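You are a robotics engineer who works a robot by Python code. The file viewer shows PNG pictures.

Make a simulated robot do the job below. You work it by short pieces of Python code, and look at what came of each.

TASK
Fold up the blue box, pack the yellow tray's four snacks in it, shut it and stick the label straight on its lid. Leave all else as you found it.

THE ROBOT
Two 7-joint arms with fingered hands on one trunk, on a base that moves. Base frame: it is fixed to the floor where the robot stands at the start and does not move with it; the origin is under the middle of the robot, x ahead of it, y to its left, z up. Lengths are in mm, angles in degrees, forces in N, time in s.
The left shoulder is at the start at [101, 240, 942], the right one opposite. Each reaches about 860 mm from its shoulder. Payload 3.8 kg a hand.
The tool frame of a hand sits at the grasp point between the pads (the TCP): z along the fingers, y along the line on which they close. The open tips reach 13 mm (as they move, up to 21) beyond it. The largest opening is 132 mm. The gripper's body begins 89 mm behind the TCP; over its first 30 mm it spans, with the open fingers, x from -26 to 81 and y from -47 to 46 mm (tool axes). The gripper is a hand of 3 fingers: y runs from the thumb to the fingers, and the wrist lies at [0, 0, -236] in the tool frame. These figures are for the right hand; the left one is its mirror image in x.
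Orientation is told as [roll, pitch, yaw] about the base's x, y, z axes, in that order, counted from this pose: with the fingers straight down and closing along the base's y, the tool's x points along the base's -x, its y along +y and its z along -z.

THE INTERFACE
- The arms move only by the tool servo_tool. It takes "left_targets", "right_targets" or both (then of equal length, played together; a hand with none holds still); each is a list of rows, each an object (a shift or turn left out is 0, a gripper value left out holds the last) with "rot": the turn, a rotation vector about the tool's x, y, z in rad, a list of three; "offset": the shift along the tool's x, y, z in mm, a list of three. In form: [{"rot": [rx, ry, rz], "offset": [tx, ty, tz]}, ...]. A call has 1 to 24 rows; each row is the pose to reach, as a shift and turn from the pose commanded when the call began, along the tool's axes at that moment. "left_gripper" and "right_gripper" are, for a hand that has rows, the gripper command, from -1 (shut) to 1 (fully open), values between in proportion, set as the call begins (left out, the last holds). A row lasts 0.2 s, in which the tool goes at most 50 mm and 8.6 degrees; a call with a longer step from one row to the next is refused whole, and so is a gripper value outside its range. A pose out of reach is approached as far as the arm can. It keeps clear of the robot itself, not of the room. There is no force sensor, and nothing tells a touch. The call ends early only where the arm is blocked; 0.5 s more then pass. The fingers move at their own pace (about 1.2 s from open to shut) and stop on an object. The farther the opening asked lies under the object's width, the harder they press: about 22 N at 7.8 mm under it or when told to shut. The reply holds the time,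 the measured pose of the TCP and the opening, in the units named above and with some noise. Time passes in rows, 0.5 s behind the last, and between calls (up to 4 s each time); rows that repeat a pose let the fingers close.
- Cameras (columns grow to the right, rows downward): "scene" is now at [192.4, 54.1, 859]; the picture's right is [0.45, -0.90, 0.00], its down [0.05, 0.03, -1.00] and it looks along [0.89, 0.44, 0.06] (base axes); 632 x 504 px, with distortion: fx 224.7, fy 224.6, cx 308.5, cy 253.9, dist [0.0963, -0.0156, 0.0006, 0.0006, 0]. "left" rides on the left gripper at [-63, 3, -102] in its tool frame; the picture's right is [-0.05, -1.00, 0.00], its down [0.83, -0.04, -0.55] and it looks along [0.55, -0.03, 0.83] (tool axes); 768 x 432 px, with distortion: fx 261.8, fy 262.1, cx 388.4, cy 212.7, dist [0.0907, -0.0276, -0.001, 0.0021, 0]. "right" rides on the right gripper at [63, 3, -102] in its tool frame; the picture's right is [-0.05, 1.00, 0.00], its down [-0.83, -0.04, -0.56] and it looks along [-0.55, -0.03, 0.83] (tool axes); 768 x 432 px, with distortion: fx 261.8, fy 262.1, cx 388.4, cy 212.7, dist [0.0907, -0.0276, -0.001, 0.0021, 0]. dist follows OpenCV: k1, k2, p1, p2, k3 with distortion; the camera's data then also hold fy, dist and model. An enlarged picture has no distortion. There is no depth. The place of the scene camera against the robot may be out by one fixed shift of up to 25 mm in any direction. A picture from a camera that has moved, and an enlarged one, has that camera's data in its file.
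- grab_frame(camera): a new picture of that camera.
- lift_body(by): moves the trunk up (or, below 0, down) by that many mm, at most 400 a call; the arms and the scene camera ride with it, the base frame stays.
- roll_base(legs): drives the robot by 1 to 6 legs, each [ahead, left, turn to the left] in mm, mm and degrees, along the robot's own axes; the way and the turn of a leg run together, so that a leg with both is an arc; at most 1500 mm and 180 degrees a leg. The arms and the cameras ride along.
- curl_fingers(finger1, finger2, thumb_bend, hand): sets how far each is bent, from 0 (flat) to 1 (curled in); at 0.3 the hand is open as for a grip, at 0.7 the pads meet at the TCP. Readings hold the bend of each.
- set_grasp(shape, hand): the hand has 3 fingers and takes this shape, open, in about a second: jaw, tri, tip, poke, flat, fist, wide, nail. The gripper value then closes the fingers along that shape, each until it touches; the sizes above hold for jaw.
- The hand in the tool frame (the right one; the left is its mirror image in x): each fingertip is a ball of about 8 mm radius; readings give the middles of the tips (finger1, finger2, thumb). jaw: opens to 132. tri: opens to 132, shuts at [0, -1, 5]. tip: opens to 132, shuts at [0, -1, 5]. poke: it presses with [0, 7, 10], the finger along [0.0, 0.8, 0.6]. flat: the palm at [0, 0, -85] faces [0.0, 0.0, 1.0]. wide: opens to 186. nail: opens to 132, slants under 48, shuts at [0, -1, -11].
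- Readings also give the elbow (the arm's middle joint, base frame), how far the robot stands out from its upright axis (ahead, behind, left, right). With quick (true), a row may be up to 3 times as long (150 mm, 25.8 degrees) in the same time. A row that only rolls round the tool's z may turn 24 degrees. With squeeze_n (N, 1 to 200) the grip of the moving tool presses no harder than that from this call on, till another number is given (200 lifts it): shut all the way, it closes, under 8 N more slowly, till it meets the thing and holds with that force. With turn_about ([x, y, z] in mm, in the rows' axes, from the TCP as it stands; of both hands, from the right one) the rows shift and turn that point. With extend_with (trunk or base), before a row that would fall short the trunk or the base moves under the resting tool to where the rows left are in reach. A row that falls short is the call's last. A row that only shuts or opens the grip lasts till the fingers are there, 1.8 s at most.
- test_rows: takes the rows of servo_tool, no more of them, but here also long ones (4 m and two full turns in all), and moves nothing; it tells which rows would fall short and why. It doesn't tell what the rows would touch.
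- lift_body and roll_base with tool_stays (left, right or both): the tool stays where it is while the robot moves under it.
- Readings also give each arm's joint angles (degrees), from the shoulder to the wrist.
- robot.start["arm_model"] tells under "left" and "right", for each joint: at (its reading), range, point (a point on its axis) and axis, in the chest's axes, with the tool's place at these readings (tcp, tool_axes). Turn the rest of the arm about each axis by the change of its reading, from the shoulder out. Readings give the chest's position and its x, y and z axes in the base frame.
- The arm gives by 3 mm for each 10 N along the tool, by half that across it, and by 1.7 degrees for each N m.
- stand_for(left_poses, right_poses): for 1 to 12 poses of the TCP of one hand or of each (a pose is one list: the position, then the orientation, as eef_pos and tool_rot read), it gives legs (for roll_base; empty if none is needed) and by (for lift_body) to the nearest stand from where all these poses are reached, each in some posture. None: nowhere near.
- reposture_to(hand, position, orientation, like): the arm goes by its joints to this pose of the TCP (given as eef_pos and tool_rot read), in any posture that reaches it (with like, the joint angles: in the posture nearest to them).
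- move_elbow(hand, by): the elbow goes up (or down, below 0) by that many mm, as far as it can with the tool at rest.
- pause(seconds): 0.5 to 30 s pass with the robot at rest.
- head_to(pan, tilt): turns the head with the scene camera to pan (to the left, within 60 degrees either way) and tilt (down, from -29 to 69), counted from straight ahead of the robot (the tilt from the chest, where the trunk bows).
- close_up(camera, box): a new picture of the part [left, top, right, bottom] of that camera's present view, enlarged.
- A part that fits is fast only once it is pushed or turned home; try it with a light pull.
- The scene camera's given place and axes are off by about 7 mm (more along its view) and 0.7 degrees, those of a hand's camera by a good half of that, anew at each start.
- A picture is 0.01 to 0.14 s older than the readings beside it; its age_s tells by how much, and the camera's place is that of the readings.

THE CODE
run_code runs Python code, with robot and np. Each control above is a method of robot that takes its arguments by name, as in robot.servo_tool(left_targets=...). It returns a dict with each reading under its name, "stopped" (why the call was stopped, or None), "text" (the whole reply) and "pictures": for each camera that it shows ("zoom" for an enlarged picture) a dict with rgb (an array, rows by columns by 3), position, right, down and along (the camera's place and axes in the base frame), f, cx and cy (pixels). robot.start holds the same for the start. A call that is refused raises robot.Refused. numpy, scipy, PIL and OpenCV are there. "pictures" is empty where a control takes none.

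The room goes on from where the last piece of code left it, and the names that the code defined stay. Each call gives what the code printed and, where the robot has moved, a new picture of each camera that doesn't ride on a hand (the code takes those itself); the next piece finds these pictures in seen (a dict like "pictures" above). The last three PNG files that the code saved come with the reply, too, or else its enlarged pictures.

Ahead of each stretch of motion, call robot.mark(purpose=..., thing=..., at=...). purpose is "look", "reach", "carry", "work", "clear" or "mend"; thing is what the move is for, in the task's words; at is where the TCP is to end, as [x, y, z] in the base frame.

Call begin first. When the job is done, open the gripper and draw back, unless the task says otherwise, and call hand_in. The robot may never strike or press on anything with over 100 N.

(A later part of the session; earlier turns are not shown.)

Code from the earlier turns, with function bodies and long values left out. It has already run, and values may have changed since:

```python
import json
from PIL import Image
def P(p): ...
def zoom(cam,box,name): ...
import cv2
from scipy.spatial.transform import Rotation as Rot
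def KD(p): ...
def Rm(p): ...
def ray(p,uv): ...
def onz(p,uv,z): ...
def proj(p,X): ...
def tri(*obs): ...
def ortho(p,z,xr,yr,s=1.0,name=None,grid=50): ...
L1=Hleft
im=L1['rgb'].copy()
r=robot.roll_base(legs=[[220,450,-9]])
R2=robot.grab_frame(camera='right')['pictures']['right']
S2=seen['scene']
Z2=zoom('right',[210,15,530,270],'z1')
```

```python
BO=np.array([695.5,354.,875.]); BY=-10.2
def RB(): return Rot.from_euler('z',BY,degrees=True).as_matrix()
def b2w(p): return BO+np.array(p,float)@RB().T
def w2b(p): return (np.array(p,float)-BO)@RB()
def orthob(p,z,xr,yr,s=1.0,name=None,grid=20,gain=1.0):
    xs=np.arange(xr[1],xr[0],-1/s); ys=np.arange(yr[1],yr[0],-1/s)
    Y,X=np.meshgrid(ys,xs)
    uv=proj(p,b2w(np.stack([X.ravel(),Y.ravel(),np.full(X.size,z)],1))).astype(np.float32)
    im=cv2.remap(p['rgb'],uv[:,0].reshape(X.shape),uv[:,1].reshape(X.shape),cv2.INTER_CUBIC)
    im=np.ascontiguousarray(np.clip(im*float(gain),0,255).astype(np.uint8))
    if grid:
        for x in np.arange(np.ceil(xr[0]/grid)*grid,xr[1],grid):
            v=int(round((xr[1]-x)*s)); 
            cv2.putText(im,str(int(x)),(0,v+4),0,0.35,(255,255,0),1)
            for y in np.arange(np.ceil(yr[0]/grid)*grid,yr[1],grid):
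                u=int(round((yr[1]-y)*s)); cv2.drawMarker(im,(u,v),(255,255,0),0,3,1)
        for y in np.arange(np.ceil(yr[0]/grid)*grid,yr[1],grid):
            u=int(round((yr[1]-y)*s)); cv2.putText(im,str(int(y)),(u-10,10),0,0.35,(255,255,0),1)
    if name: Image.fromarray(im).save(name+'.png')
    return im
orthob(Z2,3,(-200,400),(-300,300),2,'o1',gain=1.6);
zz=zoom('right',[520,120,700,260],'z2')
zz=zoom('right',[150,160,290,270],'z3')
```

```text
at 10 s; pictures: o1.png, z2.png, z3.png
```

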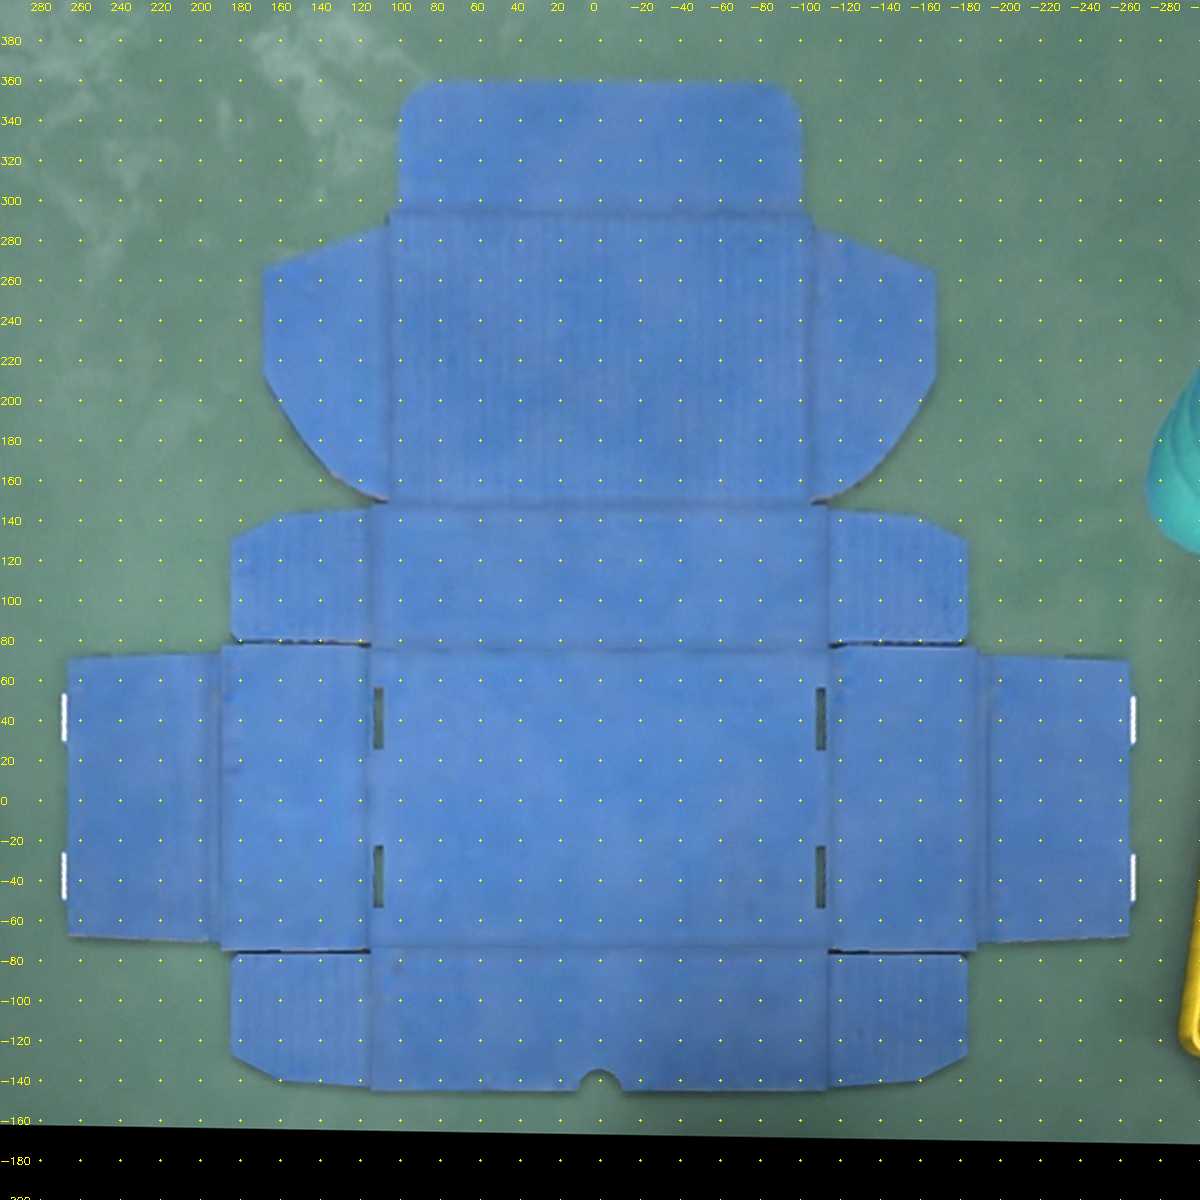

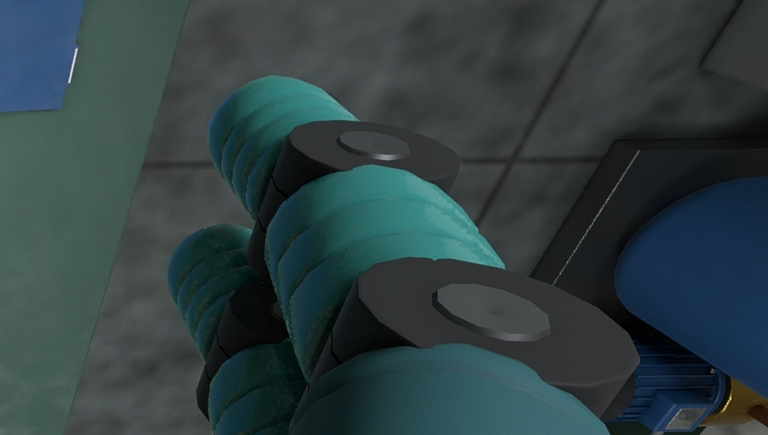

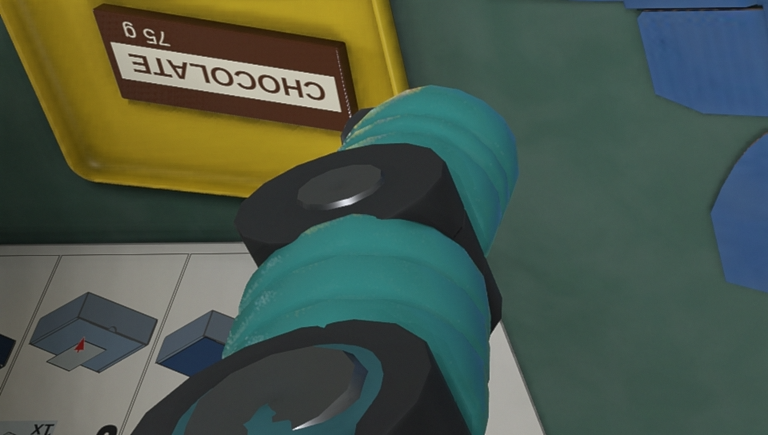

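```python
import time
camR={'position':np.array([63,3,-102.]),'right':np.array([-0.0515,0.9986,-0.001]),'down':np.array([-0.8312,-0.0434,-0.5543]),'along':np.array([-0.5537,-0.0278,0.8323]),'f':261.8,'fy':262.1,'cx':388.4,'cy':212.7,'dist':R2['dist']}
def onx(p,uv,x):
    o,d=ray(p,uv); return np.round(o+d*(x-o[0])/d[0],1)
print(proj(camR,[[11.8,74.4,5.4],[-11.7,74.2,5.1],[0.6,-75.2,4.3]]))
for nm,uv,xs in [('f1 DIP',(606,166),(21,23)),('f1 PIP',(645,219),(22,24)),('th DIP',(210,207),(10,12)),('th PIP',(190,262),(11,13))]:
    print(nm,[onx(camR,uv,x) for x in xs])
print(r.keys())
try:
    print(robot.test_rows(right_targets=[{'offset':[0,0,300]}])['text'])
except Exception as e: print(e)
```

```text
[[561.86257338 165.43490346]
 [545.6159636  211.84446536]
 [227.6329309  204.73706163]]
f1 DIP [array([ 21. ,  74. , -16.4]), array([ 23. ,  70.7, -20.5])]
f1 PIP [array([ 22. ,  61.9, -47.9]), array([ 24. ,  59. , -50.6])]
th DIP [array([ 10. , -69.5, -12.9]), array([ 12. , -66.8, -16.3])]
th PIP [array([ 11. , -56.6, -44.9]), array([ 13. , -54.4, -47.1])]
dict_keys(['stopped', 'text', 't', 'left_eef_pos', 'left_tool_rot', 'left_grip_width', 'left_shape', 'left_bend', 'left_fingertips', 'left_joint angles', 'left_elbow', 'right_eef_pos', 'right_tool_rot', 'right_grip_width', 'right_shape', 'right_bend', 'right_fingertips', 'right_joint angles', 'right_elbow', 'trunk travel left (down, up)', 'robot x, y, heading', 'stands out', 'chest position', 'chest axes', 'head pan, tilt', 'pictures'])
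every row is in reach
right fingertips at the last pose, as now bent (base frame): [[621.0, 480.0, 1005.0], [645.0, 476.0, 1005.0], [612.0, 330.0, 1006.0]]
at 10 s; pictures: scene
```

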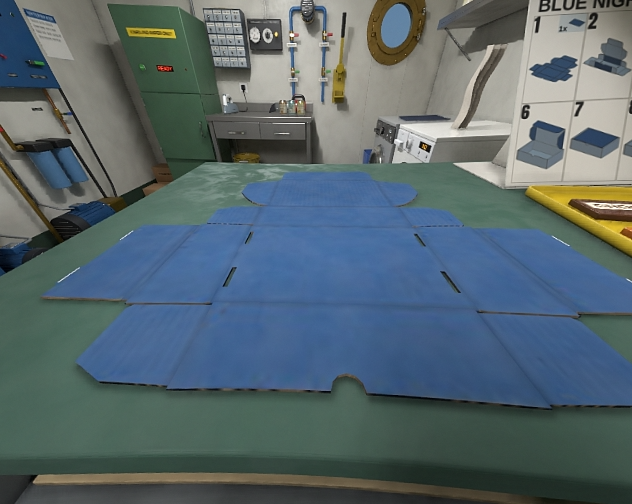

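```python
from scipy.optimize import least_squares
from scipy.spatial.transform import Slerp
AM=robot.start['arm_model']
R00=np.diag([-1.,1,-1])
def rpy2R(rpy): return Rot.from_euler('xyz',rpy,degrees=True).as_matrix()@R00
def R2rpy(R): return Rot.from_matrix(R@R00.T).as_euler('xyz',degrees=True)
LAST={}
def upd(r):
    for k,v in r.items():
        if k not in('pictures','text'): LAST[k]=v
    return r
upd(r)
def fk(h,q,chest=None):
    m=AM[h]; R=np.eye(3); t=np.zeros(3); pts=[]
    for i in range(7):
        a=np.array(m['axis'][i]);a/=np.linalg.norm(a);p=np.array(m['point'][i])
        pts.append(R@p+t)
        Ri=Rot.from_rotvec(a*np.radians(q[i]-m['at'][i])).as_matrix()
        t=R@(p-Ri@p)+t; R=R@Ri
    C=np.array(LAST['chest axes']).T; c=np.array(LAST['chest position'])
    if chest is not None: c,C=chest
    return c+C@(R@np.array(m['tcp'])+t), C@R@np.array(m['tool_axes']).T, c+np.array(pts)@C.T
for h in['left','right']:
    p,R,pts=fk(h,LAST[h+'_joint angles']); print(p,R2rpy(R),LAST[h+'_eef_pos'],LAST[h+'_tool_rot']); print(np.round(w2b(pts)))
def ik(h,pb,Rb,q0=None,w=0.02,qref=None):
    m=AM[h]; lo,hi=np.array(m['range']).T
    q0=np.clip(np.array(LAST[h+'_joint angles'] if q0 is None else q0,float),lo+.5,hi-.5)
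    pw=b2w(pb);Rw=RB()@Rb; mid=(lo+hi)/2; half=(hi-lo)/2
    def f(q):
        p,R,_=fk(h,q)
        return np.r_[p-pw,Rot.from_matrix(R@Rw.T).as_rotvec()*300,w*30*((q-mid)/half)**3, (0 if qref is None else 0.01)*(q-(q if qref is None else qref))]
    s=least_squares(f,q0,bounds=(lo,hi)); e=f(s.x)
    return s.x,np.linalg.norm(e[:3]),np.degrees(np.linalg.norm(e[3:6])/300)
g=[robot.grab_frame(camera='left') for i in range(4)]
print(g[0].keys())
print([ (x.get('left_eef_pos'),x.get('left_tool_rot')) for x in g])
print([x['pictures']['left']['position'] for x in g])
```

```text
[ 598.95280602  707.42223149 1283.81904946] [ 0.27065288  0.14532868 -8.42703879] [599.6, 707.6, 1282.5] [0.2, 0.2, -8.4]
[[-453.  177.  305.]
 [-452.  246.  305.]
 [-452.  307.  380.]
 [-424.  437.  565.]
 [-337.  414.  607.]
 [-157.  330.  645.]
 [-157.  330.  590.]]
[ 622.70338092  404.34591599 1311.0203493 ] [-4.87838311e-02 -3.02676885e-04 -8.21346575e+00] [621.8, 404.7, 1311.2] [-0.1, -0.1, -8.1]
[[-441. -170.  305.]
 [-420. -229.  335.]
 [-342. -233.  392.]
 [-164. -214.  532.]
 [-121. -142.  586.]
 [ -81.   37.  672.]
 [ -81.   37.  617.]]
dict_keys(['stopped', 'text', 'taken', 'pictures'])
[(None, None), (None, None), (None, None), (None, None)]
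[array([ 660.4,  702. , 1386.3]), array([ 660.4,  702. , 1386.3]), array([ 660.4,  702. , 1386.3]), array([ 660.4,  702. , 1386.3])]
at 10 s; pictures: none, as the robot has not moved
```

```python
np.set_printoptions(suppress=True,precision=2,linewidth=150)
def nv(v): v=np.array(v,float); return v/np.linalg.norm(v)
def T(z,y):
    z=nv(z); y=np.array(y,float); y=nv(y-z*(y@z)); return np.stack([np.cross(y,z),y,z],1)
MM=np.diag([1.,-1,1])
def mir(p,R): return MM@np.array(p,float), np.stack([-MM@R[:,0],MM@R[:,1],MM@R[:,2]],1)
def rx(a): return Rot.from_euler('x',a,degrees=True).as_matrix()
def ry(a): return Rot.from_euler('y',a,degrees=True).as_matrix()
def rz(a): return Rot.from_euler('z',a,degrees=True).as_matrix()
DR=T([0,0,-1],[0,1,0]); DL=T([0,0,-1],[0,-1,0])
def best(h,p,R,n=12,show=True):
    rng=np.random.default_rng(0); lo,hi=np.array(AM[h]['range']).T; out=[]
    for i in range(n):
        q,e,a=ik(h,p,R,q0=(None if i==0 else lo+(hi-lo)*(0.15+0.7*rng.random(7))))
        mg=np.min(np.minimum(q-lo,hi-q))
        if not any(np.abs(q-o[0]).max()<8 for o in out): out.append((q,e,a,mg))
    out.sort(key=lambda o:(o[1]+5*o[2]>3,-o[3]))
    if show:
        for q,e,a,mg in out[:3]: print('  ',h,np.round(q),round(e,1),round(a,1),'margin',round(mg),'elbow',np.round(w2b(fk(h,q)[2][3])))
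    return out
for nm,h,p,R in [('hold','left',(-10,45,12),rz(-15)@rx(-45)@DL),('down','left',(0,110,30),DL),('nail','right',(170,-175,5),rz(-32)@rx(20)@DR),('side nail','right',(0,-265,5),rx(20)@DR),('front nail','right',(-145,-40,5),rz(-90)@rx(20)@DR),('front nail f','right',(-145,-40,5),rz(90)@rx(-20)@DR),('lid up','right',(75,-110,170),ry(-90)@rx(70)@DR)]:
    print(nm); best(h,p,R)
```

```text
hold
   left [ 77.  50. -81.  88. -51.  52. 105.] 0.0 0.0 margin 56 elbow [-163.  414.  269.]
   left [ 59.  42. -50.  87. 104. -70. -64.] 0.0 0.0 margin 45 elbow [-190.  406.  178.]
   left [ 113.   37. -141.   87. -154.  -42. -128.] 0.0 0.0 margin 6 elbow [-126.  305.  412.]
down
   left [ 94.  46. -88.  97.  93. -75. -22.] 0.0 0.0 margin 40 elbow [-134.  366.  342.]
   left [102.  45. -99.  97. -81.  67. 157.] 0.0 0.0 margin 15 elbow [-133.  353.  379.]
   left [ 125.   36. -131.  114.  -90.   35. -172.] 39.0 12.2 margin 0 elbow [-148.  278.  479.]
nail
   right [ 74.  48. -63.  66.  89. -67. -27.] 0.0 0.0 margin 48 elbow [-136. -382.  256.]
   right [ 91.  51. -97.  66. -65.  51. 149.] 0.0 0.0 margin 23 elbow [-124. -370.  329.]
   right [ 97. -11. 110.  66. -64. -84. -97.] 0.0 0.0 margin 12 elbow [-128.  -94.  272.]
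side nail
   right [ 59.  76. -60. 100. 101. -67. -56.] 0.0 0.0 margin 44 elbow [-245. -507.  286.]
   right [ 72.  79. -79. 101. -72.  59. 122.] 0.0 0.0 margin 43 elbow [-235. -501.  327.]
   right [110.  -5. 132. 100.  96.  86.  18.] 0.0 0.0 margin 15 elbow [-122.  -97.  340.]
front nail
   right [ 104.   35. -105.  136. -121.   75.  -48.] 0.0 0.0 margin 8 elbow [ -98. -268.  373.]
   right [ 96.  37. -97. 136.  58. -82. 127.] 0.0 0.0 margin 8 elbow [ -98. -289.  332.]
   right [  -0.  -12.    2.  144. -164.  114.  172.] 89.2 25.9 margin 0 elbow [-455. -175.  -12.]
front nail f
   right [ 103.   35. -103.  136.   59.  -76.  -49.] 0.0 0.0 margin 8 elbow [ -98. -272.  366.]
   right [  98.   36.  -99.  136. -122.   81.  128.] 0.0 0.0 margin 8 elbow [ -97. -285.  341.]
   right [ 151.   -0. -141.  134. -147.   22. -168.] 0.0 0.0 margin 4 elbow [-240.  -38.  526.]
lid up
   right [ 38.  61. -34.  98. -25.  34.   1.] 0.0 0.0 margin 46 elbow [-263. -485.  178.]
   right [  29.   23.    8.   97.   99.  -68. -147.] 0.0 0.0 margin 25 elbow [-276. -347.   42.]
   right [  94.   78.  -95.  100. -164.  -29. -172.] 74.9 25.8 margin 0 elbow [-216. -478.  386.]
at 10 s; pictures: none, as the robot has not moved
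```

```python
import re
def _tips(h,off,rot=(0,0,0)):
    t=robot.test_rows(**{h+'_targets':[{'offset':[float(a) for a in off],'rot':[float(a) for a in rot]}]})['text']
    m=re.search(h+r' fingertips at the last pose[^:]*: (\[\[.*?\]\])',t)
    return (np.array(json.loads(m.group(1))) if m else None),t
t0=time.time()
print(_tips('right',(0,0,0))); print(_tips('right',(500,0,0))); print(time.time()-t0)
```

```text
(array([[ 621.,  480., 1305.],
       [ 645.,  476., 1305.],
       [ 612.,  331., 1306.]]), 'every row is in reach\nright fingertips at the last pose, as now bent (base frame): [[621.0, 480.0, 1305.0], [645.0, 476.0, 1305.0], [612.0, 331.0, 1306.0]]')
(array([[ 127.,  552., 1306.],
       [ 150.,  548., 1306.],
       [ 117.,  402., 1307.]]), 'every row is in reach\nright fingertips at the last pose, as now bent (base frame): [[127.0, 552.0, 1306.0], [150.0, 548.0, 1306.0], [117.0, 402.0, 1307.0]]')
0.4592013359069824
at 10 s; pictures: scene
```

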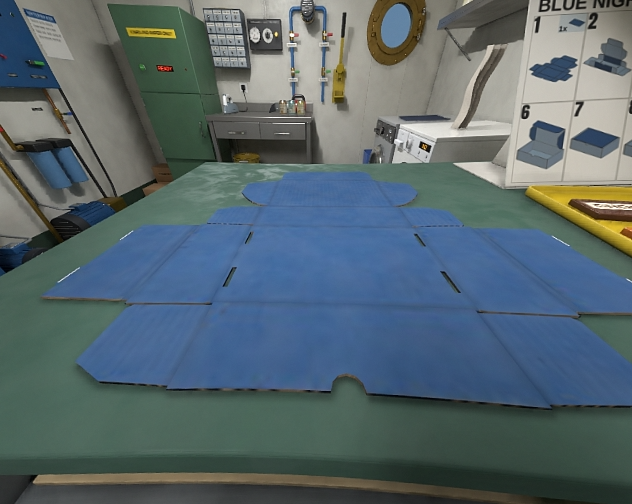

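```python
CMD={}
def sync(h):
    ft=np.array(LAST[h+'_fingertips']); A=[];B=[]
    for off in [(0,0,0),(300.3,0.5,0.2),(-300.6,0.2,0.5),(0.4,300.2,0.7),(0.7,-300.7,0.4),(0.2,0.3,250.6),(0.5,0.8,-250.3)]:
        tp,t=_tips(h,off)
        if tp is None: continue
        A.append(ft+np.array(off));B.append(tp)
    A=np.vstack(A);B=np.vstack(B)
    R=Rot.align_vectors(B-B.mean(0),A-A.mean(0))[0].as_matrix(); p=B.mean(0)-R@A.mean(0)
    res=np.abs(A@R.T+p-B).max()
    if res>2.0: print('sync residual',res,'-> using readings'); p=np.array(LAST[h+'_eef_pos']);R=rpy2R(LAST[h+'_tool_rot'])
    CMD[h]=(p,R); return res
def cur(h): p,R=CMD[h]; return w2b(p),RB().T@R
def meas(h): return w2b(LAST[h+'_eef_pos']),RB().T@rpy2R(LAST[h+'_tool_rot'])
def tips(h): p,R=meas(h); return p+np.array(LAST[h+'_fingertips'])@R.T
def show(hs=('left','right')):
    for h in hs:
        p,R=meas(h); c,Rc=cur(h)
        print(h,'meas',p,'err',p-c,'rot err',np.degrees(Rot.from_matrix(R@Rc.T).as_rotvec()),'w',LAST[h+'_grip_width'],'bend',LAST[h+'_bend'],'q',np.round(LAST[h+'_joint angles']))
        print('    tips',np.round(tips(h),1).tolist())
def interp(a,b,n):
    sl=Slerp([0,1],Rot.from_matrix([a[1],b[1]]))
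    return [(np.array(a[0],float)+(np.array(b[0],float)-a[0])*k/n, sl(k/n).as_matrix()) for k in range(1,n+1)]
def nsteps(a,b,mm,dg):
    return max(1,int(np.ceil(max(np.linalg.norm(np.array(b[0],float)-a[0])/mm,np.degrees(Rot.from_matrix(b[1]@a[1].T).magnitude())/dg)-1e-6)))
def path(h,wps,mm=40,dg=8,start=None):
    a=cur(h) if start is None else start; out=[]
    for w in wps:
        b=(np.array(w[0],float),a[1] if w[1] is None else w[1])
        out+=interp(a,b,nsteps(a,b,w[2] if len(w)>2 else mm,dg)); a=b
    return out
def rows(h,poses):
    p0,R0=cur(h)
    return [{'offset':[float(x) for x in R0.T@(p-p0)],'rot':[float(x) for x in Rot.from_matrix(R0.T@R).as_rotvec()]} for p,R in poses]
def test(left=None,right=None):
    kw={}
    n=max(len(x) for x in (left,right) if x)
    for h,ps in(('left',left),('right',right)):
        if ps:
            ps=list(ps)+[ps[-1]]*(n-len(ps))
            if n>24: ps=[ps[int(round(i))] for i in np.linspace(0,n-1,24)]
            kw[h+'_targets']=rows(h,ps)
    t=robot.test_rows(**kw)['text']; print('TEST:',' | '.join(l for l in t.split('\n') if 'fingertips at' not in l)); return t.startswith('every row')
def go(left=None,right=None,lg=None,rg=None,quiet=False,**extra):
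    n=max(len(x) for x in (left,right) if x); D={}
    for h,ps in(('left',left),('right',right)):
        if ps: D[h]=list(ps)+[ps[-1]]*(n-len(ps))
    k=int(np.ceil(n/24)); cuts=np.linspace(0,n,k+1).round().astype(int)
    for i,j in zip(cuts[:-1],cuts[1:]):
        kw=dict(extra)
        for h in D: kw[h+'_targets']=rows(h,D[h][i:j])
        if i==0:
            if lg is not None: kw['left_gripper']=float(lg)
            if rg is not None: kw['right_gripper']=float(rg)
        r=upd(robot.servo_tool(**kw))
        known=('t:','left_','right_','trunk travel','robot x','stands out','chest','head pan')
        ex=[l for l in r['text'].split('\n') if not l.startswith(known)]
        if ex: print('MSG',ex)
        if r['stopped'] or any('short' in l or 'block' in l for l in ex):
            print('STOPPED',r['stopped'])
            for h in D: sync(h)
            show(list(D)); return r
        for h in D: p,R=D[h][j-1]; CMD[h]=(b2w(p),RB()@R)
    if not quiet: show(list(D))
    return r
def mark(purpose,thing,pb): robot.mark(purpose=purpose,thing=thing,at=[float(round(x,1)) for x in b2w(pb)])
def gw(w): return float(np.clip(w/66.-1,-1,1))
def snap(c,name=None):
    p=robot.grab_frame(camera=c)['pictures'][c]
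    Image.fromarray(p['rgb']).save((name or c)+'.png'); return p
print(sync('left'),sync('right')); show()
Rn=rz(-32)@rx(20)@DR
pr=path('right',[((150,-185,70),Rn)])
print(len(pr)); test(right=pr)
```

```text
1.0480982241774655 0.8988048906844597
left meas [-157.    331.03  407.5 ] err [ 0.59 -0.93 -0.95] rot err [0.05 0.06 0.06] w 132.0 bend [0.3, 0.3, 0.3] q [  8. 142.  26.  96. -35. 101. -63.]
    tips [[-147.4, 405.0, 402.6], [-171.9, 403.9, 402.8], [-154.6, 256.5, 402.5]]
right meas [-81.51  36.85 436.2 ] err [-1.08 -0.33  0.55] rot err [-0.   -0.09  0.12] w 131.8 bend [0.3, 0.3, 0.3] q [ 132.   33.  -64.   68.  121. -115.  -15.]
    tips [[-96.0, 110.8, 430.6], [-72.5, 111.4, 431.0], [-79.3, -38.3, 432.0]]
13
TEST: every row is in reach
at 10 s; pictures: scene
```

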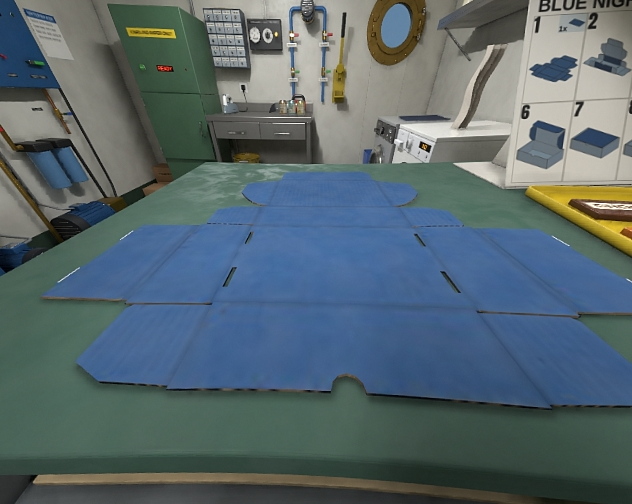

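```python
mark('reach','blue box',(150,-185,70))
upd(robot.set_grasp(shape='nail',hand='right')); print(LAST['right_fingertips'],LAST['right_bend'],LAST['right_grip_width'])
go(right=pr[:7],rg=gw(40))
R3=snap('right','r3'); st3=dict(LAST)
go(right=pr[7:])
R4=snap('right','r4'); st4=dict(LAST); print(LAST['right_fingertips'])
```

```text
[[11.8, 74.4, 5.4], [-11.7, 74.2, 5.1], [0.6, -75.2, 4.3]] [0.3, 0.3, 0.3] 131.8
MSG ["right joints allow a turn about the tool's z of: [220.0, -160.0]"]
right meas [ 43.98 -82.92 238.5 ] err [ 0.33 -0.46 -0.26] rot err [ 0.03 -0.11  0.23] w 45.9 bend [0.63, 0.63, 0.43] q [108.  57. -77.  91. 110. -84. -14.]
    tips [[39.0, -55.7, 254.1], [62.3, -62.5, 254.7], [34.9, -112.9, 240.5]]
MSG ["right joints allow a turn about the tool's z of: [200.0, -150.0]"]
right meas [ 149.92 -182.13   69.  ] err [-0.08  2.87 -1.  ] rot err [0.14 0.03 0.2 ] w 38.1 bend [0.62, 0.62, 0.45] q [ 87.  58. -80.  76. 103. -63. -23.]
    tips [[151.8, -157.1, 88.5], [171.6, -169.3, 88.0], [133.0, -208.9, 69.9]]
[[11.6, 27.6, -10.6], [-11.6, 27.5, -10.2], [0.3, -29.4, -11.7]]
at 15 s; pictures: scene, r3.png, r4.png
```

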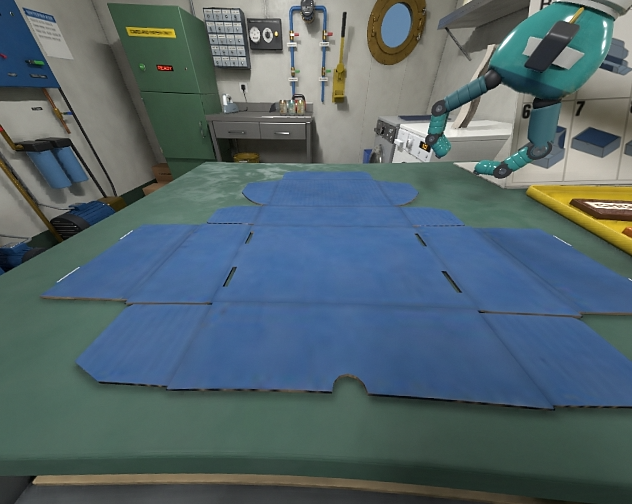

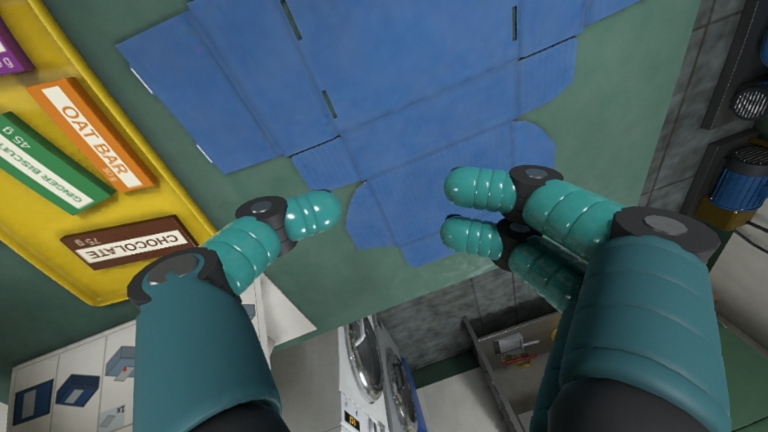

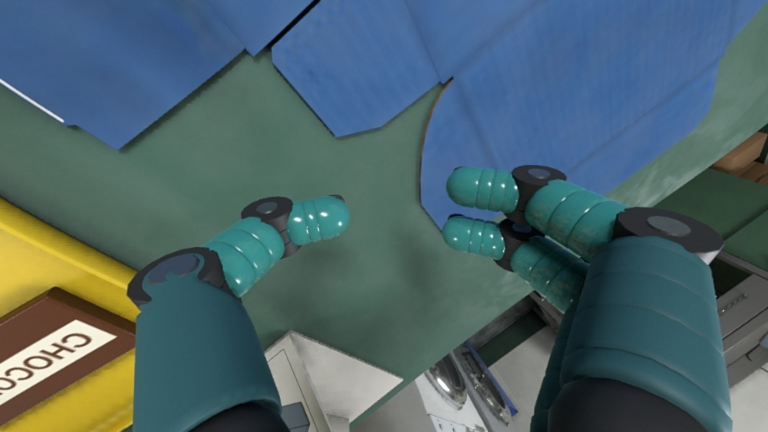

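```python
S3=seen['scene']
ZN=zoom('scene',[420,110,560,200],'z1')
ZN2=zoom('scene',[465,145,545,195],'z2')
ZR=zoom('right',[230,150,530,280],'z3')
```

```text
at 15 s; pictures: z1.png, z2.png, z3.png
```

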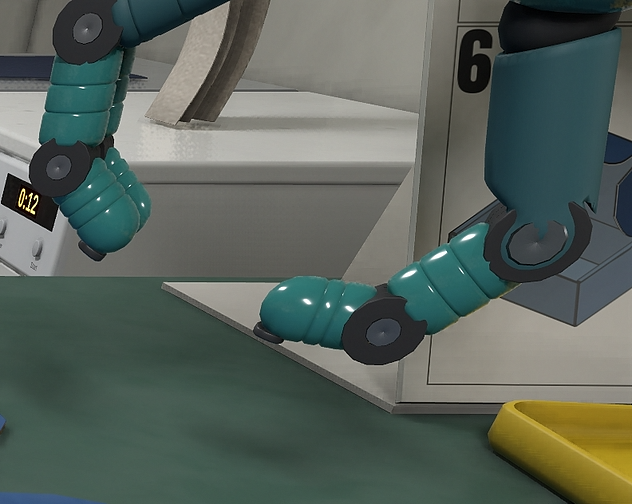

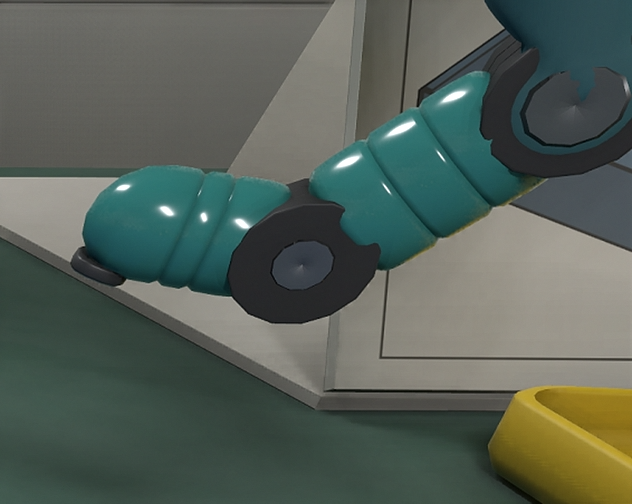

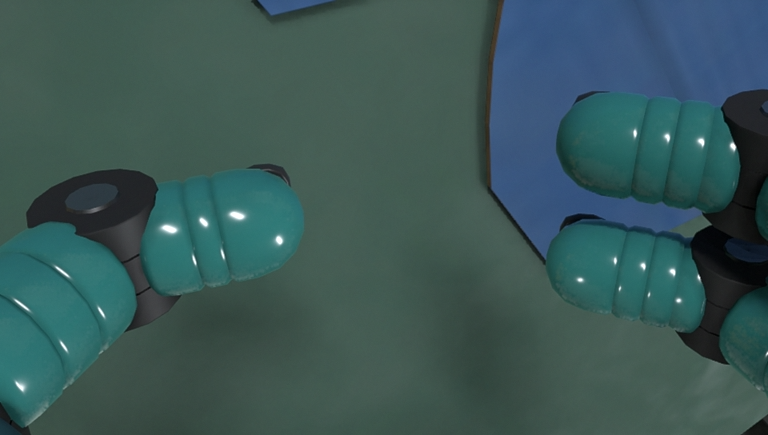

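```python
a=orthob(R4,3,(20,300),(-300,-60),2,gain=1.4)
b=orthob(R3,3,(20,300),(-300,-60),2,gain=1.4)
c=orthob(Z2,3,(20,300),(-300,-60),2,gain=1.4)
Image.fromarray(np.hstack([a,b,c])).save('o1.png')
print(w2b(R4['position']),w2b(R3['position']),w2b(R2['position']),w2b(S2['position']))
```

```text
[  78.75 -175.63  166.3 ] [-25.4  -79.05 336.8 ] [-145.68   38.82  539.1 ] [-227.76   11.04  164.  ]
at 15 s; pictures: o1.png
```

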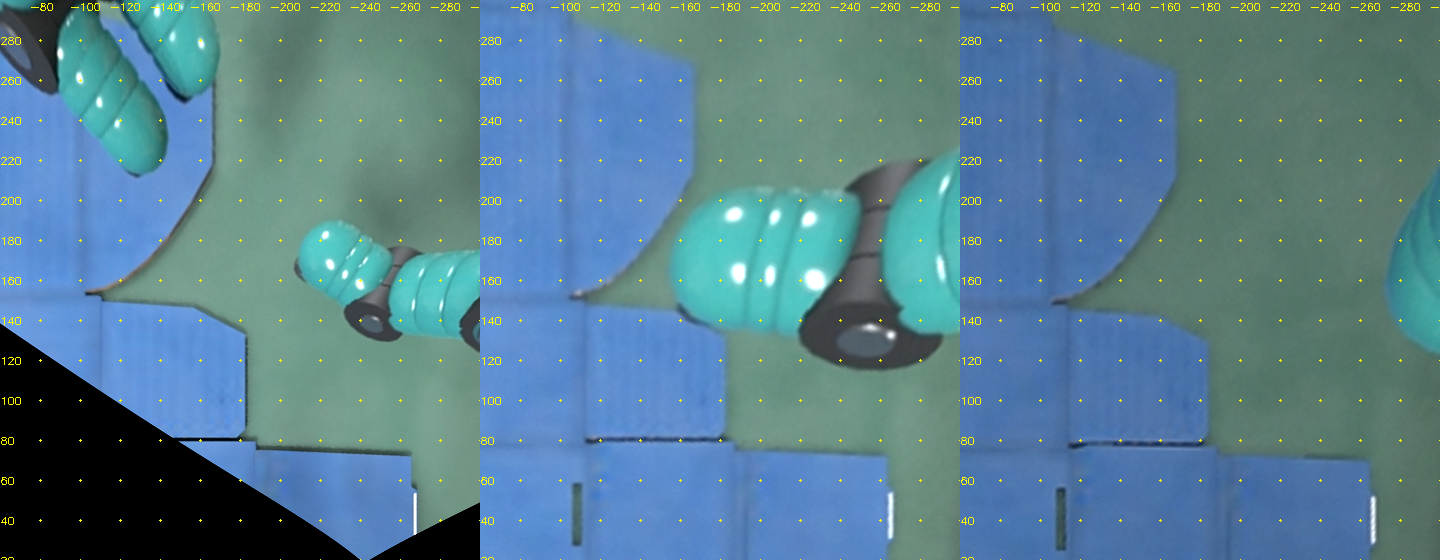

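```python
def overlay(p,pts,name=None,col=(255,0,0),im=None,rad=2,world=False):
    im=p['rgb'].copy() if im is None else im
    for u in proj(p,pts if world else b2w(pts)):
        if abs(u[0])<5000: cv2.circle(im,(int(round(u[0]*16)),int(round(u[1]*16))),int(rad*16),col,1,cv2.LINE_AA,4)
    if name: Image.fromarray(im).save(name+'.png')
    return im
tw=b2w(tips('right'))
im=ZR['rgb'].copy()
for X in tw:
    u=proj(ZR,X)[0]; d=np.linalg.norm(X-ZR['position']); cv2.circle(im,(int(u[0]),int(u[1])),int(8/d*ZR['f']),(255,0,0),1); print(u,8/d*ZR['f'])
Image.fromarray(im).save('z1.png')
im=ZN['rgb'].copy()
for X in tw:
    u=proj(ZN,X)[0]; d=np.linalg.norm(X-ZN['position']); cv2.circle(im,(int(u[0]),int(u[1])),int(8/d*ZN['f']),(255,0,0),1); print(u,8/d*ZN['f'])
Image.fromarray(im).save('z2.png')
def patch(p,c,r=14,s=4,z=3):
    im=orthob(p,z,(c[0]-r,c[0]+r),(c[1]-r,c[1]+r),s,grid=0).astype(np.float32)
    return im
feats={'slotRB':(40,-110),'slotRF':(-39,-110),'slotLB':(41,111),'slotLF':(-38,111),'tabRB':(40,-266),'tabRF':(-39,-266),'tabLB':(42,268),'notchR':(149,-108),'notchL':(150,110),'earRB':(78,-185),'earRB2':(131,-184),'cornRB':(70,-264),'slitRB':(77,-116),'slitLB':(79,116),'dustR':(265,-168),'dustL':(266,169),'tuckR':(292,-104),'slitRF':(-76,-116),'slitLF':(-75,116),'thumb':(-137,0)}
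rowsim=[]
for p in (Z2,R3,R4,S2):
    rowsim.append(np.hstack([np.pad(np.clip(patch(p,c,14,2.5)*1.4,0,255).astype(np.uint8),((1,1),(1,1),(0,0))) for c in feats.values()]))
Image.fromarray(np.vstack(rowsim)).save('o1.png')
```

```text
[581.53 156.48] 50.74531836248695
[568.07 273.7 ] 45.22455068150775
[223.48 236.33] 47.606646724197354
[ 55.11 227.53] 21.55626650817458
[ 69.   216.12] 20.453595643055902
[235.27 308.06] 21.00965976380471
at 15 s; pictures: z1.png, z2.png, o1.png
```

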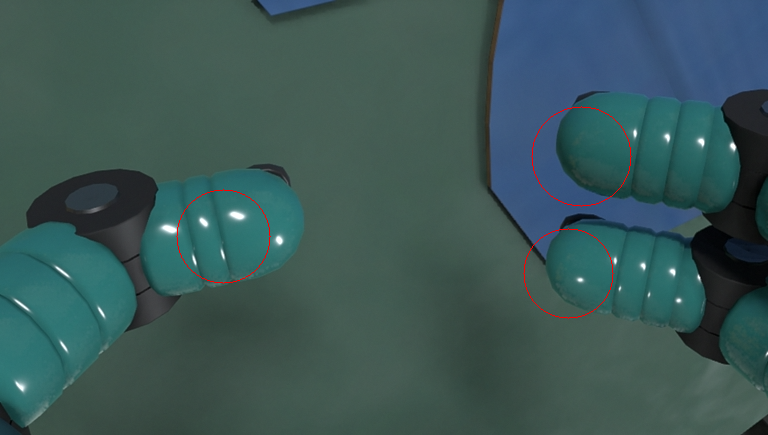

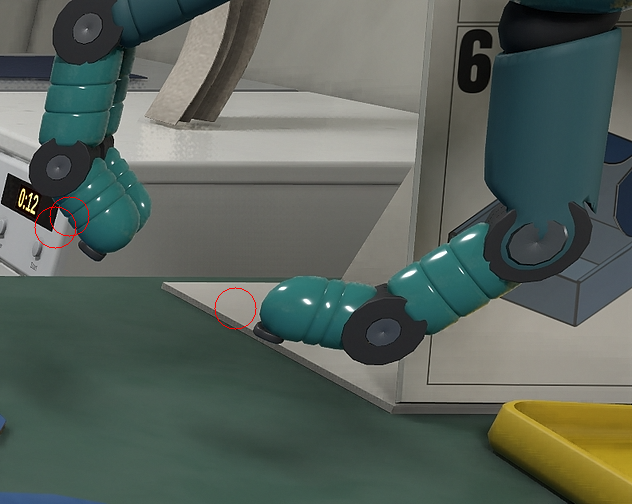

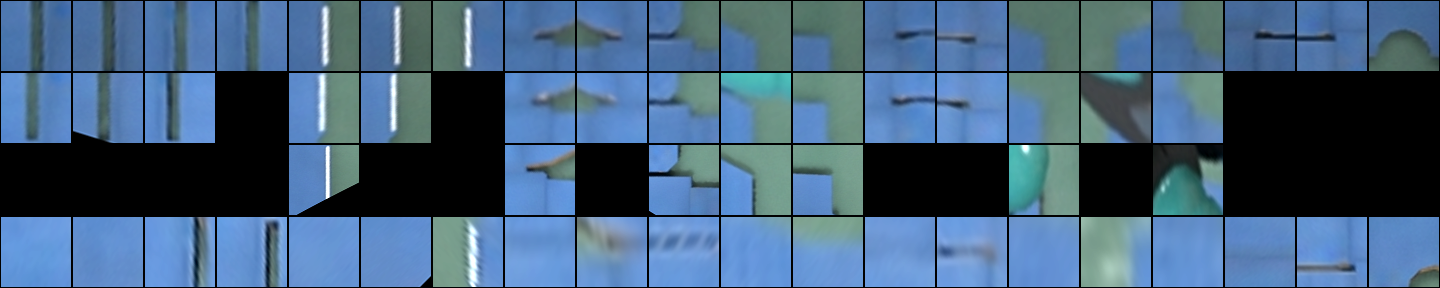

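```python
CAL={'right':np.zeros(6),'left':np.zeros(6),'scene':np.array([-20.,0,0,0,0,0])}
def cal(p,c,x=None):
    x=CAL[c] if x is None else x
    q=dict(p); M=Rm(p); M=Rot.from_matrix(M).as_matrix()
    q['position']=np.array(p['position'])+M.T@x[:3]
    M2=Rot.from_rotvec(np.radians(x[3:])).as_matrix()@M
    q['right'],q['down'],q['along']=M2; return q
def featim(im):
    im=im+1; s=im.sum(2)
    a=(im[...,2]-im[...,1])/s; l=np.log(s)
    f=np.dstack([a*6,l-cv2.GaussianBlur(l,(0,0),20)]).astype(np.float32)
    return cv2.GaussianBlur(f,(0,0),2.5)
def match(pref,p,c,r=13,m=9,s=4,z=3):
    A=patch(pref,c,r,s,z);B=patch(p,c,r+m,s,z)
    if (B.sum(2)==0).mean()>0.25: return None
    res=cv2.matchTemplate(featim(B),featim(A),cv2.TM_CCOEFF_NORMED)
    _,mx,_,loc=cv2.minMaxLoc(res)
    return np.array([c[0]-(loc[1]/s-m),c[1]-(loc[0]/s-m)]),mx
F={'slotRBa':(55,-110),'slotRBb':(26,-110),'slotRFa':(-24,-110),'slotRFb':(-53,-110),'slotLBa':(56,111),'slotLBb':(26,111),'slotLFa':(-23,111),'slotLFb':(-53,111),'notchR':(149,-112),'notchL':(150,112),'earRB':(76,-188),'earRB2':(133,-180),'cornRB':(66,-263),'cornRF':(-66,-263),'cornLB':(68,265),'cornLF':(-66,265),'dustR':(265,-166),'dustL':(266,167),'dustR2':(212,-168),'slitRF':(-76,-116),'slitLF':(-75,116),'thumb':(-138,0),'earLF':(-130,180),'earLB':(133,180),'earLF2':(-74,188),'earRF2':(-74,-188)}
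CAL['scene']=np.array([-16.,3,4,0,0,0])
OBS=[]
for nm,p,c in [('Z2',Z2,'right'),('R3',R3,'right'),('R4',R4,'right'),('S2',S2,'scene')]:
    q=cal(p,c); out=[]
    for k,f in F.items():
        m=match(Z2,q,f,m=(14 if c=='scene' else 8))
        if m is None or m[1]<0.72: continue
        uv=proj(q,b2w([*m[0],3]))[0]
        if not(3<uv[0]<p['rgb'].shape[1]-3 and 3<uv[1]<p['rgb'].shape[0]-3): continue
        OBS.append((nm,p,c,k,uv)); out.append((k,np.round(m[0]-f,1).tolist(),round(m[1],2)))
    if nm!='Z2': print(nm,out)
```

```text
R3 [('slotRBa', [2.5, 1.8], 0.98), ('slotRBb', [2.2, 1.8], 0.99), ('slotRFa', [2.2, 2.0], 0.99), ('slotLBa', [2.5, 2.8], 0.88), ('notchR', [2.8, 1.5], 0.99), ('notchL', [2.8, 2.0], 0.99), ('earRB', [2.5, 1.2], 1.0), ('earRB2', [3.8, 2.2], 0.97), ('cornRB', [2.2, 1.2], 1.0), ('cornRF', [2.0, 1.5], 1.0), ('dustR', [3.2, 1.0], 1.0), ('dustL', [-8.0, 4.5], 0.76), ('dustR2', [2.8, 1.2], 1.0), ('earLB', [3.0, 3.5], 1.0)]
R4 [('notchR', [4.5, 3.8], 0.97), ('earRB', [2.8, 0.8], 0.89), ('earRB2', [3.8, 1.5], 0.98), ('cornRB', [2.0, -0.5], 0.98), ('dustR', [-8.0, 0.2], 0.83), ('dustR2', [6.8, 2.0], 0.99)]
S2 [('slotRBa', [-6.8, 1.8], 0.88), ('slotRBb', [-5.5, 1.8], 0.94), ('slotRFa', [-8.0, 1.5], 0.85), ('slotRFb', [-8.0, 1.5], 0.94), ('slotLBa', [-6.8, 5.2], 0.78), ('slotLBb', [-9.8, 5.2], 0.74), ('slotLFa', [-8.5, 5.5], 0.76), ('slotLFb', [-7.8, 5.2], 0.79), ('notchR', [-4.0, 1.8], 0.89), ('notchL', [-6.2, 4.8], 0.89), ('earRB', [-4.8, 0.2], 0.97), ('earRB2', [-2.8, -0.2], 0.98), ('cornRB', [-4.0, -2.8], 0.98), ('cornLB', [-7.5, 6.5], 0.98), ('cornLF', [-8.5, 6.8], 0.99), ('dustR', [0.5, 0.2], 0.97), ('dustL', [-4.2, 6.0], 0.96), ('dustR2', [-1.8, 0.8], 0.99), ('slitLF', [-9.0, 5.0], 0.72), ('thumb', [-9.2, 3.8], 0.98), ('earLF', [-9.2, 6.2], 1.0),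 ('earLB', [-6.5, 6.0], 0.98), ('earLF2', [-9.0, 6.2], 0.97), ('earRF2', [-8.2, -0.5], 0.97)]
at 15 s; pictures: none, as the robot has not moved
```

```python
OBS=[o for o in OBS if not((o[0]=='R3' and o[3] in('dustL','earRB2')) or (o[0]=='R4' and o[3]=='dustR'))]
keys=sorted({o[3] for o in OBS})
TIPOBS=[(ZR,'right',tw[0],(612,146)),(ZR,'right',tw[1],(595,268)),(ZR,'right',tw[2],(250,225)),
        (ZN,'scene',tw[0],(111,224)),(ZN,'scene',tw[2],(290,304))]
def unpack(x): return {'right':x[:6],'scene':x[6:12]},x[12],dict(zip(['Z2','R3','R4','S2'],x[13:37].reshape(4,6))),dict(zip(keys,x[37:].reshape(-1,2)))
def resid(x):
    C,z,E,Pn=unpack(x); r=[]
    Q={}
    for nm,p,c,k,uv in OBS:
        if nm not in Q: Q[nm]=cal(p,c,C[c]+E[nm])
        r+=list((proj(Q[nm],b2w([*Pn[k],z]))[0]-uv)/(0.6 if nm!='R4' else 0.8))
    for p,c,X,uv in TIPOBS:
        r+=list((proj(cal(p,c,C[c]+(E['S2'] if c=='scene' else 0)),X)[0]-uv)/(4 if c=='right' else 3))
    r+=list(C['right']/[3,3,4,.4,.4,.4])+list(C['scene']/[15,15,15,.7,.7,.7])
    for nm in E: r+=list(E[nm]/([.6,.6,.6,.1,.1,.1] if nm!='S2' else [.5,.5,.5,.05,.05,.05]))
    return np.array(r)
x0=np.r_[np.zeros(6),CAL['scene'],3,np.zeros(24),np.array([F[k] for k in keys],float).ravel()]
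s=least_squares(resid,x0,loss='soft_l1'); C,z,E,Pn=unpack(s.x)
cov=np.linalg.inv(s.jac.T@s.jac)
print(C,z,np.sqrt(np.diag(cov))[:13],np.sqrt(np.mean(s.fun**2)))
print({k:np.round(Pn[k]-F[k],1).tolist() for k in keys})
CAL.update(C)
orthob(cal(Z2,'right',C['right']+E['Z2']),z,(-200,400),(-300,300),2,'o1',gain=1.6);
```

```text
{'right': array([-4.42,  1.47,  0.15,  0.04,  0.02,  0.17]), 'scene': array([-6.06, -4.77, 14.06, -0.03,  0.2 , -0.07])} 7.127321480340205 [0.53 0.6  1.1  0.2  0.15 0.29 1.84 1.13 1.59 0.13 0.22 0.19 0.85] 0.3856609076512659
{'cornLB': [0.1, -6.1], 'cornLF': [1.2, -6.5], 'cornRB': [1.1, -2.6], 'cornRF': [2.2, -2.8], 'dustL': [-0.9, -4.9], 'dustR': [0.1, -3.0], 'dustR2': [0.5, -2.9], 'earLB': [-0.3, -5.2], 'earLF': [1.7, -5.8], 'earLF2': [1.1, -5.7], 'earRB': [1.4, -3.4], 'earRB2': [0.6, -3.0], 'earRF2': [1.7, -3.6], 'notchL': [-0.2, -5.2], 'notchR': [0.5, -3.2], 'slitLF': [1.2, -5.5], 'slitRF': [1.8, -3.8], 'slotLBa': [0.5, -5.1], 'slotLBb': [0.3, -4.9], 'slotLFa': [0.8, -5.0], 'slotLFb': [1.4, -5.3], 'slotRBa': [1.0, -3.6], 'slotRBb': [1.3, -3.5], 'slotRFa': [1.4, -3.8], 'slotRFb': [1.5, -3.9], 'thumb': [2.0, -4.6]}
at 15 s; pictures: o1.png
```

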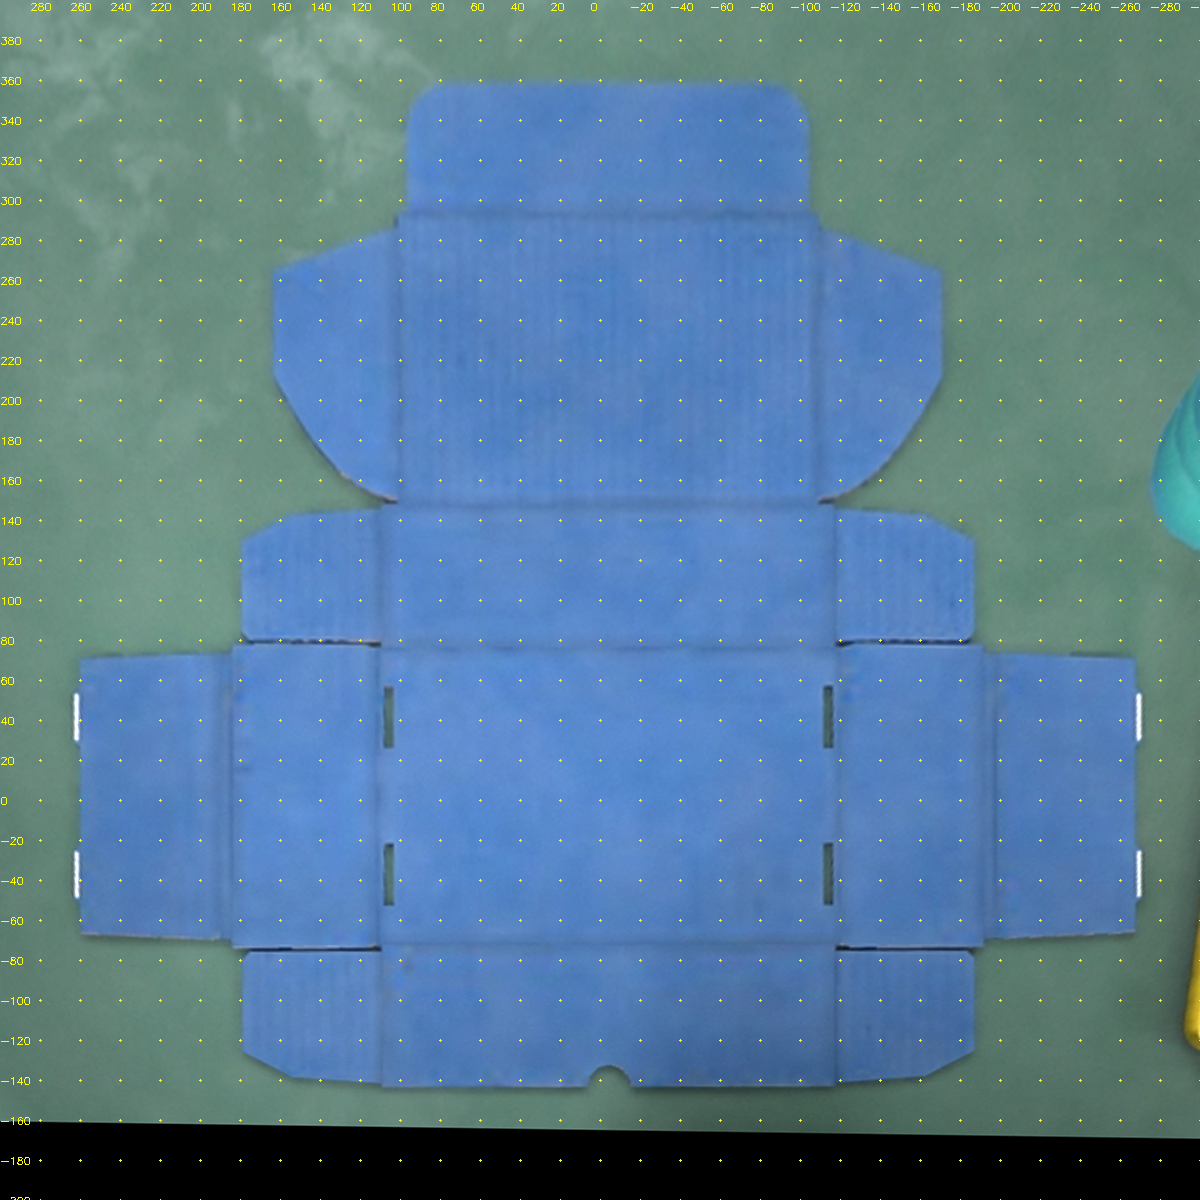

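```python
BO=b2w([2.2,-3.9,4.1]); print(BO)
def intool(h,p,uv,x=0):
    pm,R=meas(h); o,d=ray(p,uv); o=R.T@(w2b(o)-pm); d=R.T@(RB().T@d); return np.round(o+d*(x-o[0])/d[0],1)
q=cal(ZN2,'scene')
for nm,uv,x in [('nail tip',(72,262),0),('nail tip top',(78,247),2),('nail low',(115,286),2),('ball front',(83,228),0),('ball top',(140,166),0),('DIP',(302,266),9),('DIP low',(295,323),8),('PIP',(574,107),11),('PIP low',(565,176),10)]:
    print(nm,intool('right',q,uv,x))
q=cal(ZN,'scene')
for nm,uv,x in [('f nail',(98,258),12),('f nail2',(80,243),12),('DIP',(58,167),21),('PIP',(85,33),22)]:
    print(nm,intool('right',q,uv,x))
q=cal(S3,'scene')
for nm,uv,x in [('f MCP',(492,79),24),('th MCP',(547,100),12),('f PIP',(439,108),22),('th PIP',(538,152),11)]:
    print(nm,intool('right',q,uv,x))
zz=zoom('scene',[415,0,632,190],'z1')
show()
```

```text
[696.97 349.77 879.1 ]
nail tip [  0.  -25.3  -1.4]
nail tip top [  2.  -24.3  -4.1]
nail low [  2.  -32.8  -1.7]
ball front [  0.  -23.1  -6.4]
ball top [  0.  -23.7 -17.7]
DIP [  9.  -51.  -17.3]
DIP low [  8.  -56.2 -10. ]
PIP [ 11.  -62.8 -49.4]
PIP low [ 10.  -68.8 -41.8]
f nail [12.  23.2 -1.7]
f nail2 [12. 30. -3.]
DIP [ 21.   46.9 -19.1]
PIP [ 22.   60.2 -49.3]
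f MCP [ 24.   28.1 -89.7]
th MCP [ 12.  -30.8 -89.2]
f PIP [ 22.   60.6 -50.9]
th PIP [ 11.  -63.1 -48.2]
left meas [-159.68  335.35  405.3 ] err [ 0.11 -0.5   0.95] rot err [0.05 0.06 0.06] w 132.0 bend [0.3, 0.3, 0.3] q [  8. 141.  26.  96. -35. 101. -63.]
    tips [[-150.1, 409.3, 400.4], [-174.6, 408.2, 400.6], [-157.3, 260.8, 400.3]]
right meas [ 147.72 -178.23   64.9 ] err [-0.08  2.87 -1.  ] rot err [0.14 0.03 0.2 ] w 38.1 bend [0.62, 0.62, 0.45] q [ 87.  58. -80.  76. 103. -63. -23.]
    tips [[149.6, -153.2, 84.4], [169.4, -165.4, 83.9], [130.8, -205.0, 65.8]]
at 15 s; pictures: z1.png
```

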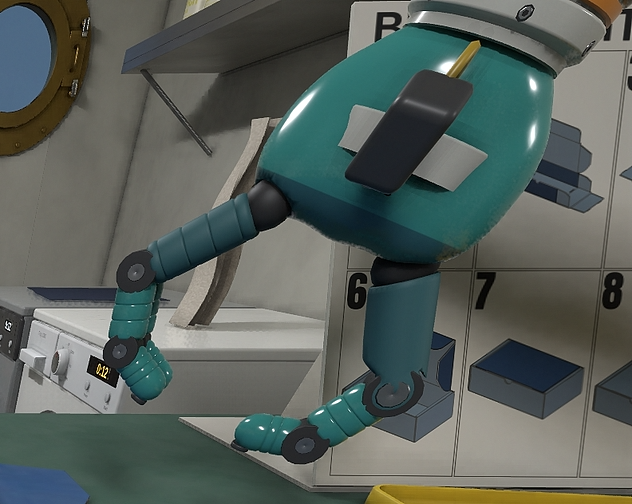

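```python
c0=cur('right'); print(sync('right'),cur('right')[0]-c0[0])
RH=rz(30)@rx(-45)@DL
ph=np.array([-25,85,130.])
q,e,a=ik('left',ph,RH,q0=[59,42,-50,87,104,-70,-64]); print(q,e,a,w2b(fk('left',q)[2][3]))
mark('reach','blue box',(-15,45,16))
r=upd(robot.reposture_to(hand='left',position=[float(x) for x in b2w(ph)],orientation=[float(x) for x in R2rpy(RB()@RH)],like=[float(x) for x in q]))
print(r['text']); sync('left'); show()
L2=snap('left')
```

```text
0.8188901689954662 [-0.42  0.36  0.06]
[ 61.09  64.48 -47.16 127.08  75.34 -54.78  12.36] 0.0008299481407372324 0.00010492136307168211 [-235.92  496.8   253.7 ]
t: 18.9
left_eef_pos: [686.3, 437.9, 1009.7]
left_tool_rot: [44.9, -0.2, -160.0]
left_grip_width: 132.0
left_shape: jaw
left_bend: [0.3, 0.3, 0.3]
left_fingertips: [[-11.9, 73.6, 5.1], [12.6, 73.3, 5.0], [-0.1, -74.6, 4.7]]
left_joint angles: [60.5, 64.3, -47.0, 127.0, 75.2, -54.9, 12.4]
left_elbow: [550.6, 876.7, 1132.7]
right_eef_pos: [810.4, 148.5, 943.8]
right_tool_rot: [20.1, 0.0, -42.0]
right_grip_width: 38.1
right_shape: nail
right_bend: [0.62, 0.62, 0.45]
right_fingertips: [[11.6, 27.6, -10.6], [-11.6, 27.5, -10.2], [0.3, -29.4, -11.7]]
right_joint angles: [86.7, 58.2, -79.9, 76.2, 103.2, -62.6, -23.1]
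right_elbow: [476.6, -18.3, 1207.7]
trunk travel left (down, up): [-480.0, 2.0]
robot x, y, heading: [254.0, 440.0, -8.6]
stands out: [641.0, 280.0, 550.0, 494.0]
chest position: [237.0, 440.6, 1183.2]
chest axes: [[0.9813, -0.1438, -0.1277], [0.145, 0.9894, 0.0001], [0.1263, -0.0186, 0.9918]]
head pan, tilt: [0.0, 34.9]
left meas [-26.11  84.84 130.6 ] err [-0.93  0.05  0.27] rot err [-0.01  0.21  0.21] w 132.0 bend [0.3, 0.3, 0.3] q [ 60.  64. -47. 127.  75. -55.  12.]
    tips [[-8.2, 30.8, 179.0], [12.8, 43.3, 178.8], [-51.3, 127.5, 74.6]]
right meas [ 147.27 -178.01   64.7 ] err [-0.1   2.73 -1.26] rot err [ 0.1  -0.12  0.22] w 38.1 bend [0.62, 0.62, 0.45] q [ 87.  58. -80.  76. 103. -63. -23.]
    tips [[149.2, -153.0, 84.1], [168.9, -165.1, 83.7], [130.4, -204.7, 65.6]]
at 19 s; pictures: scene, left.png
```

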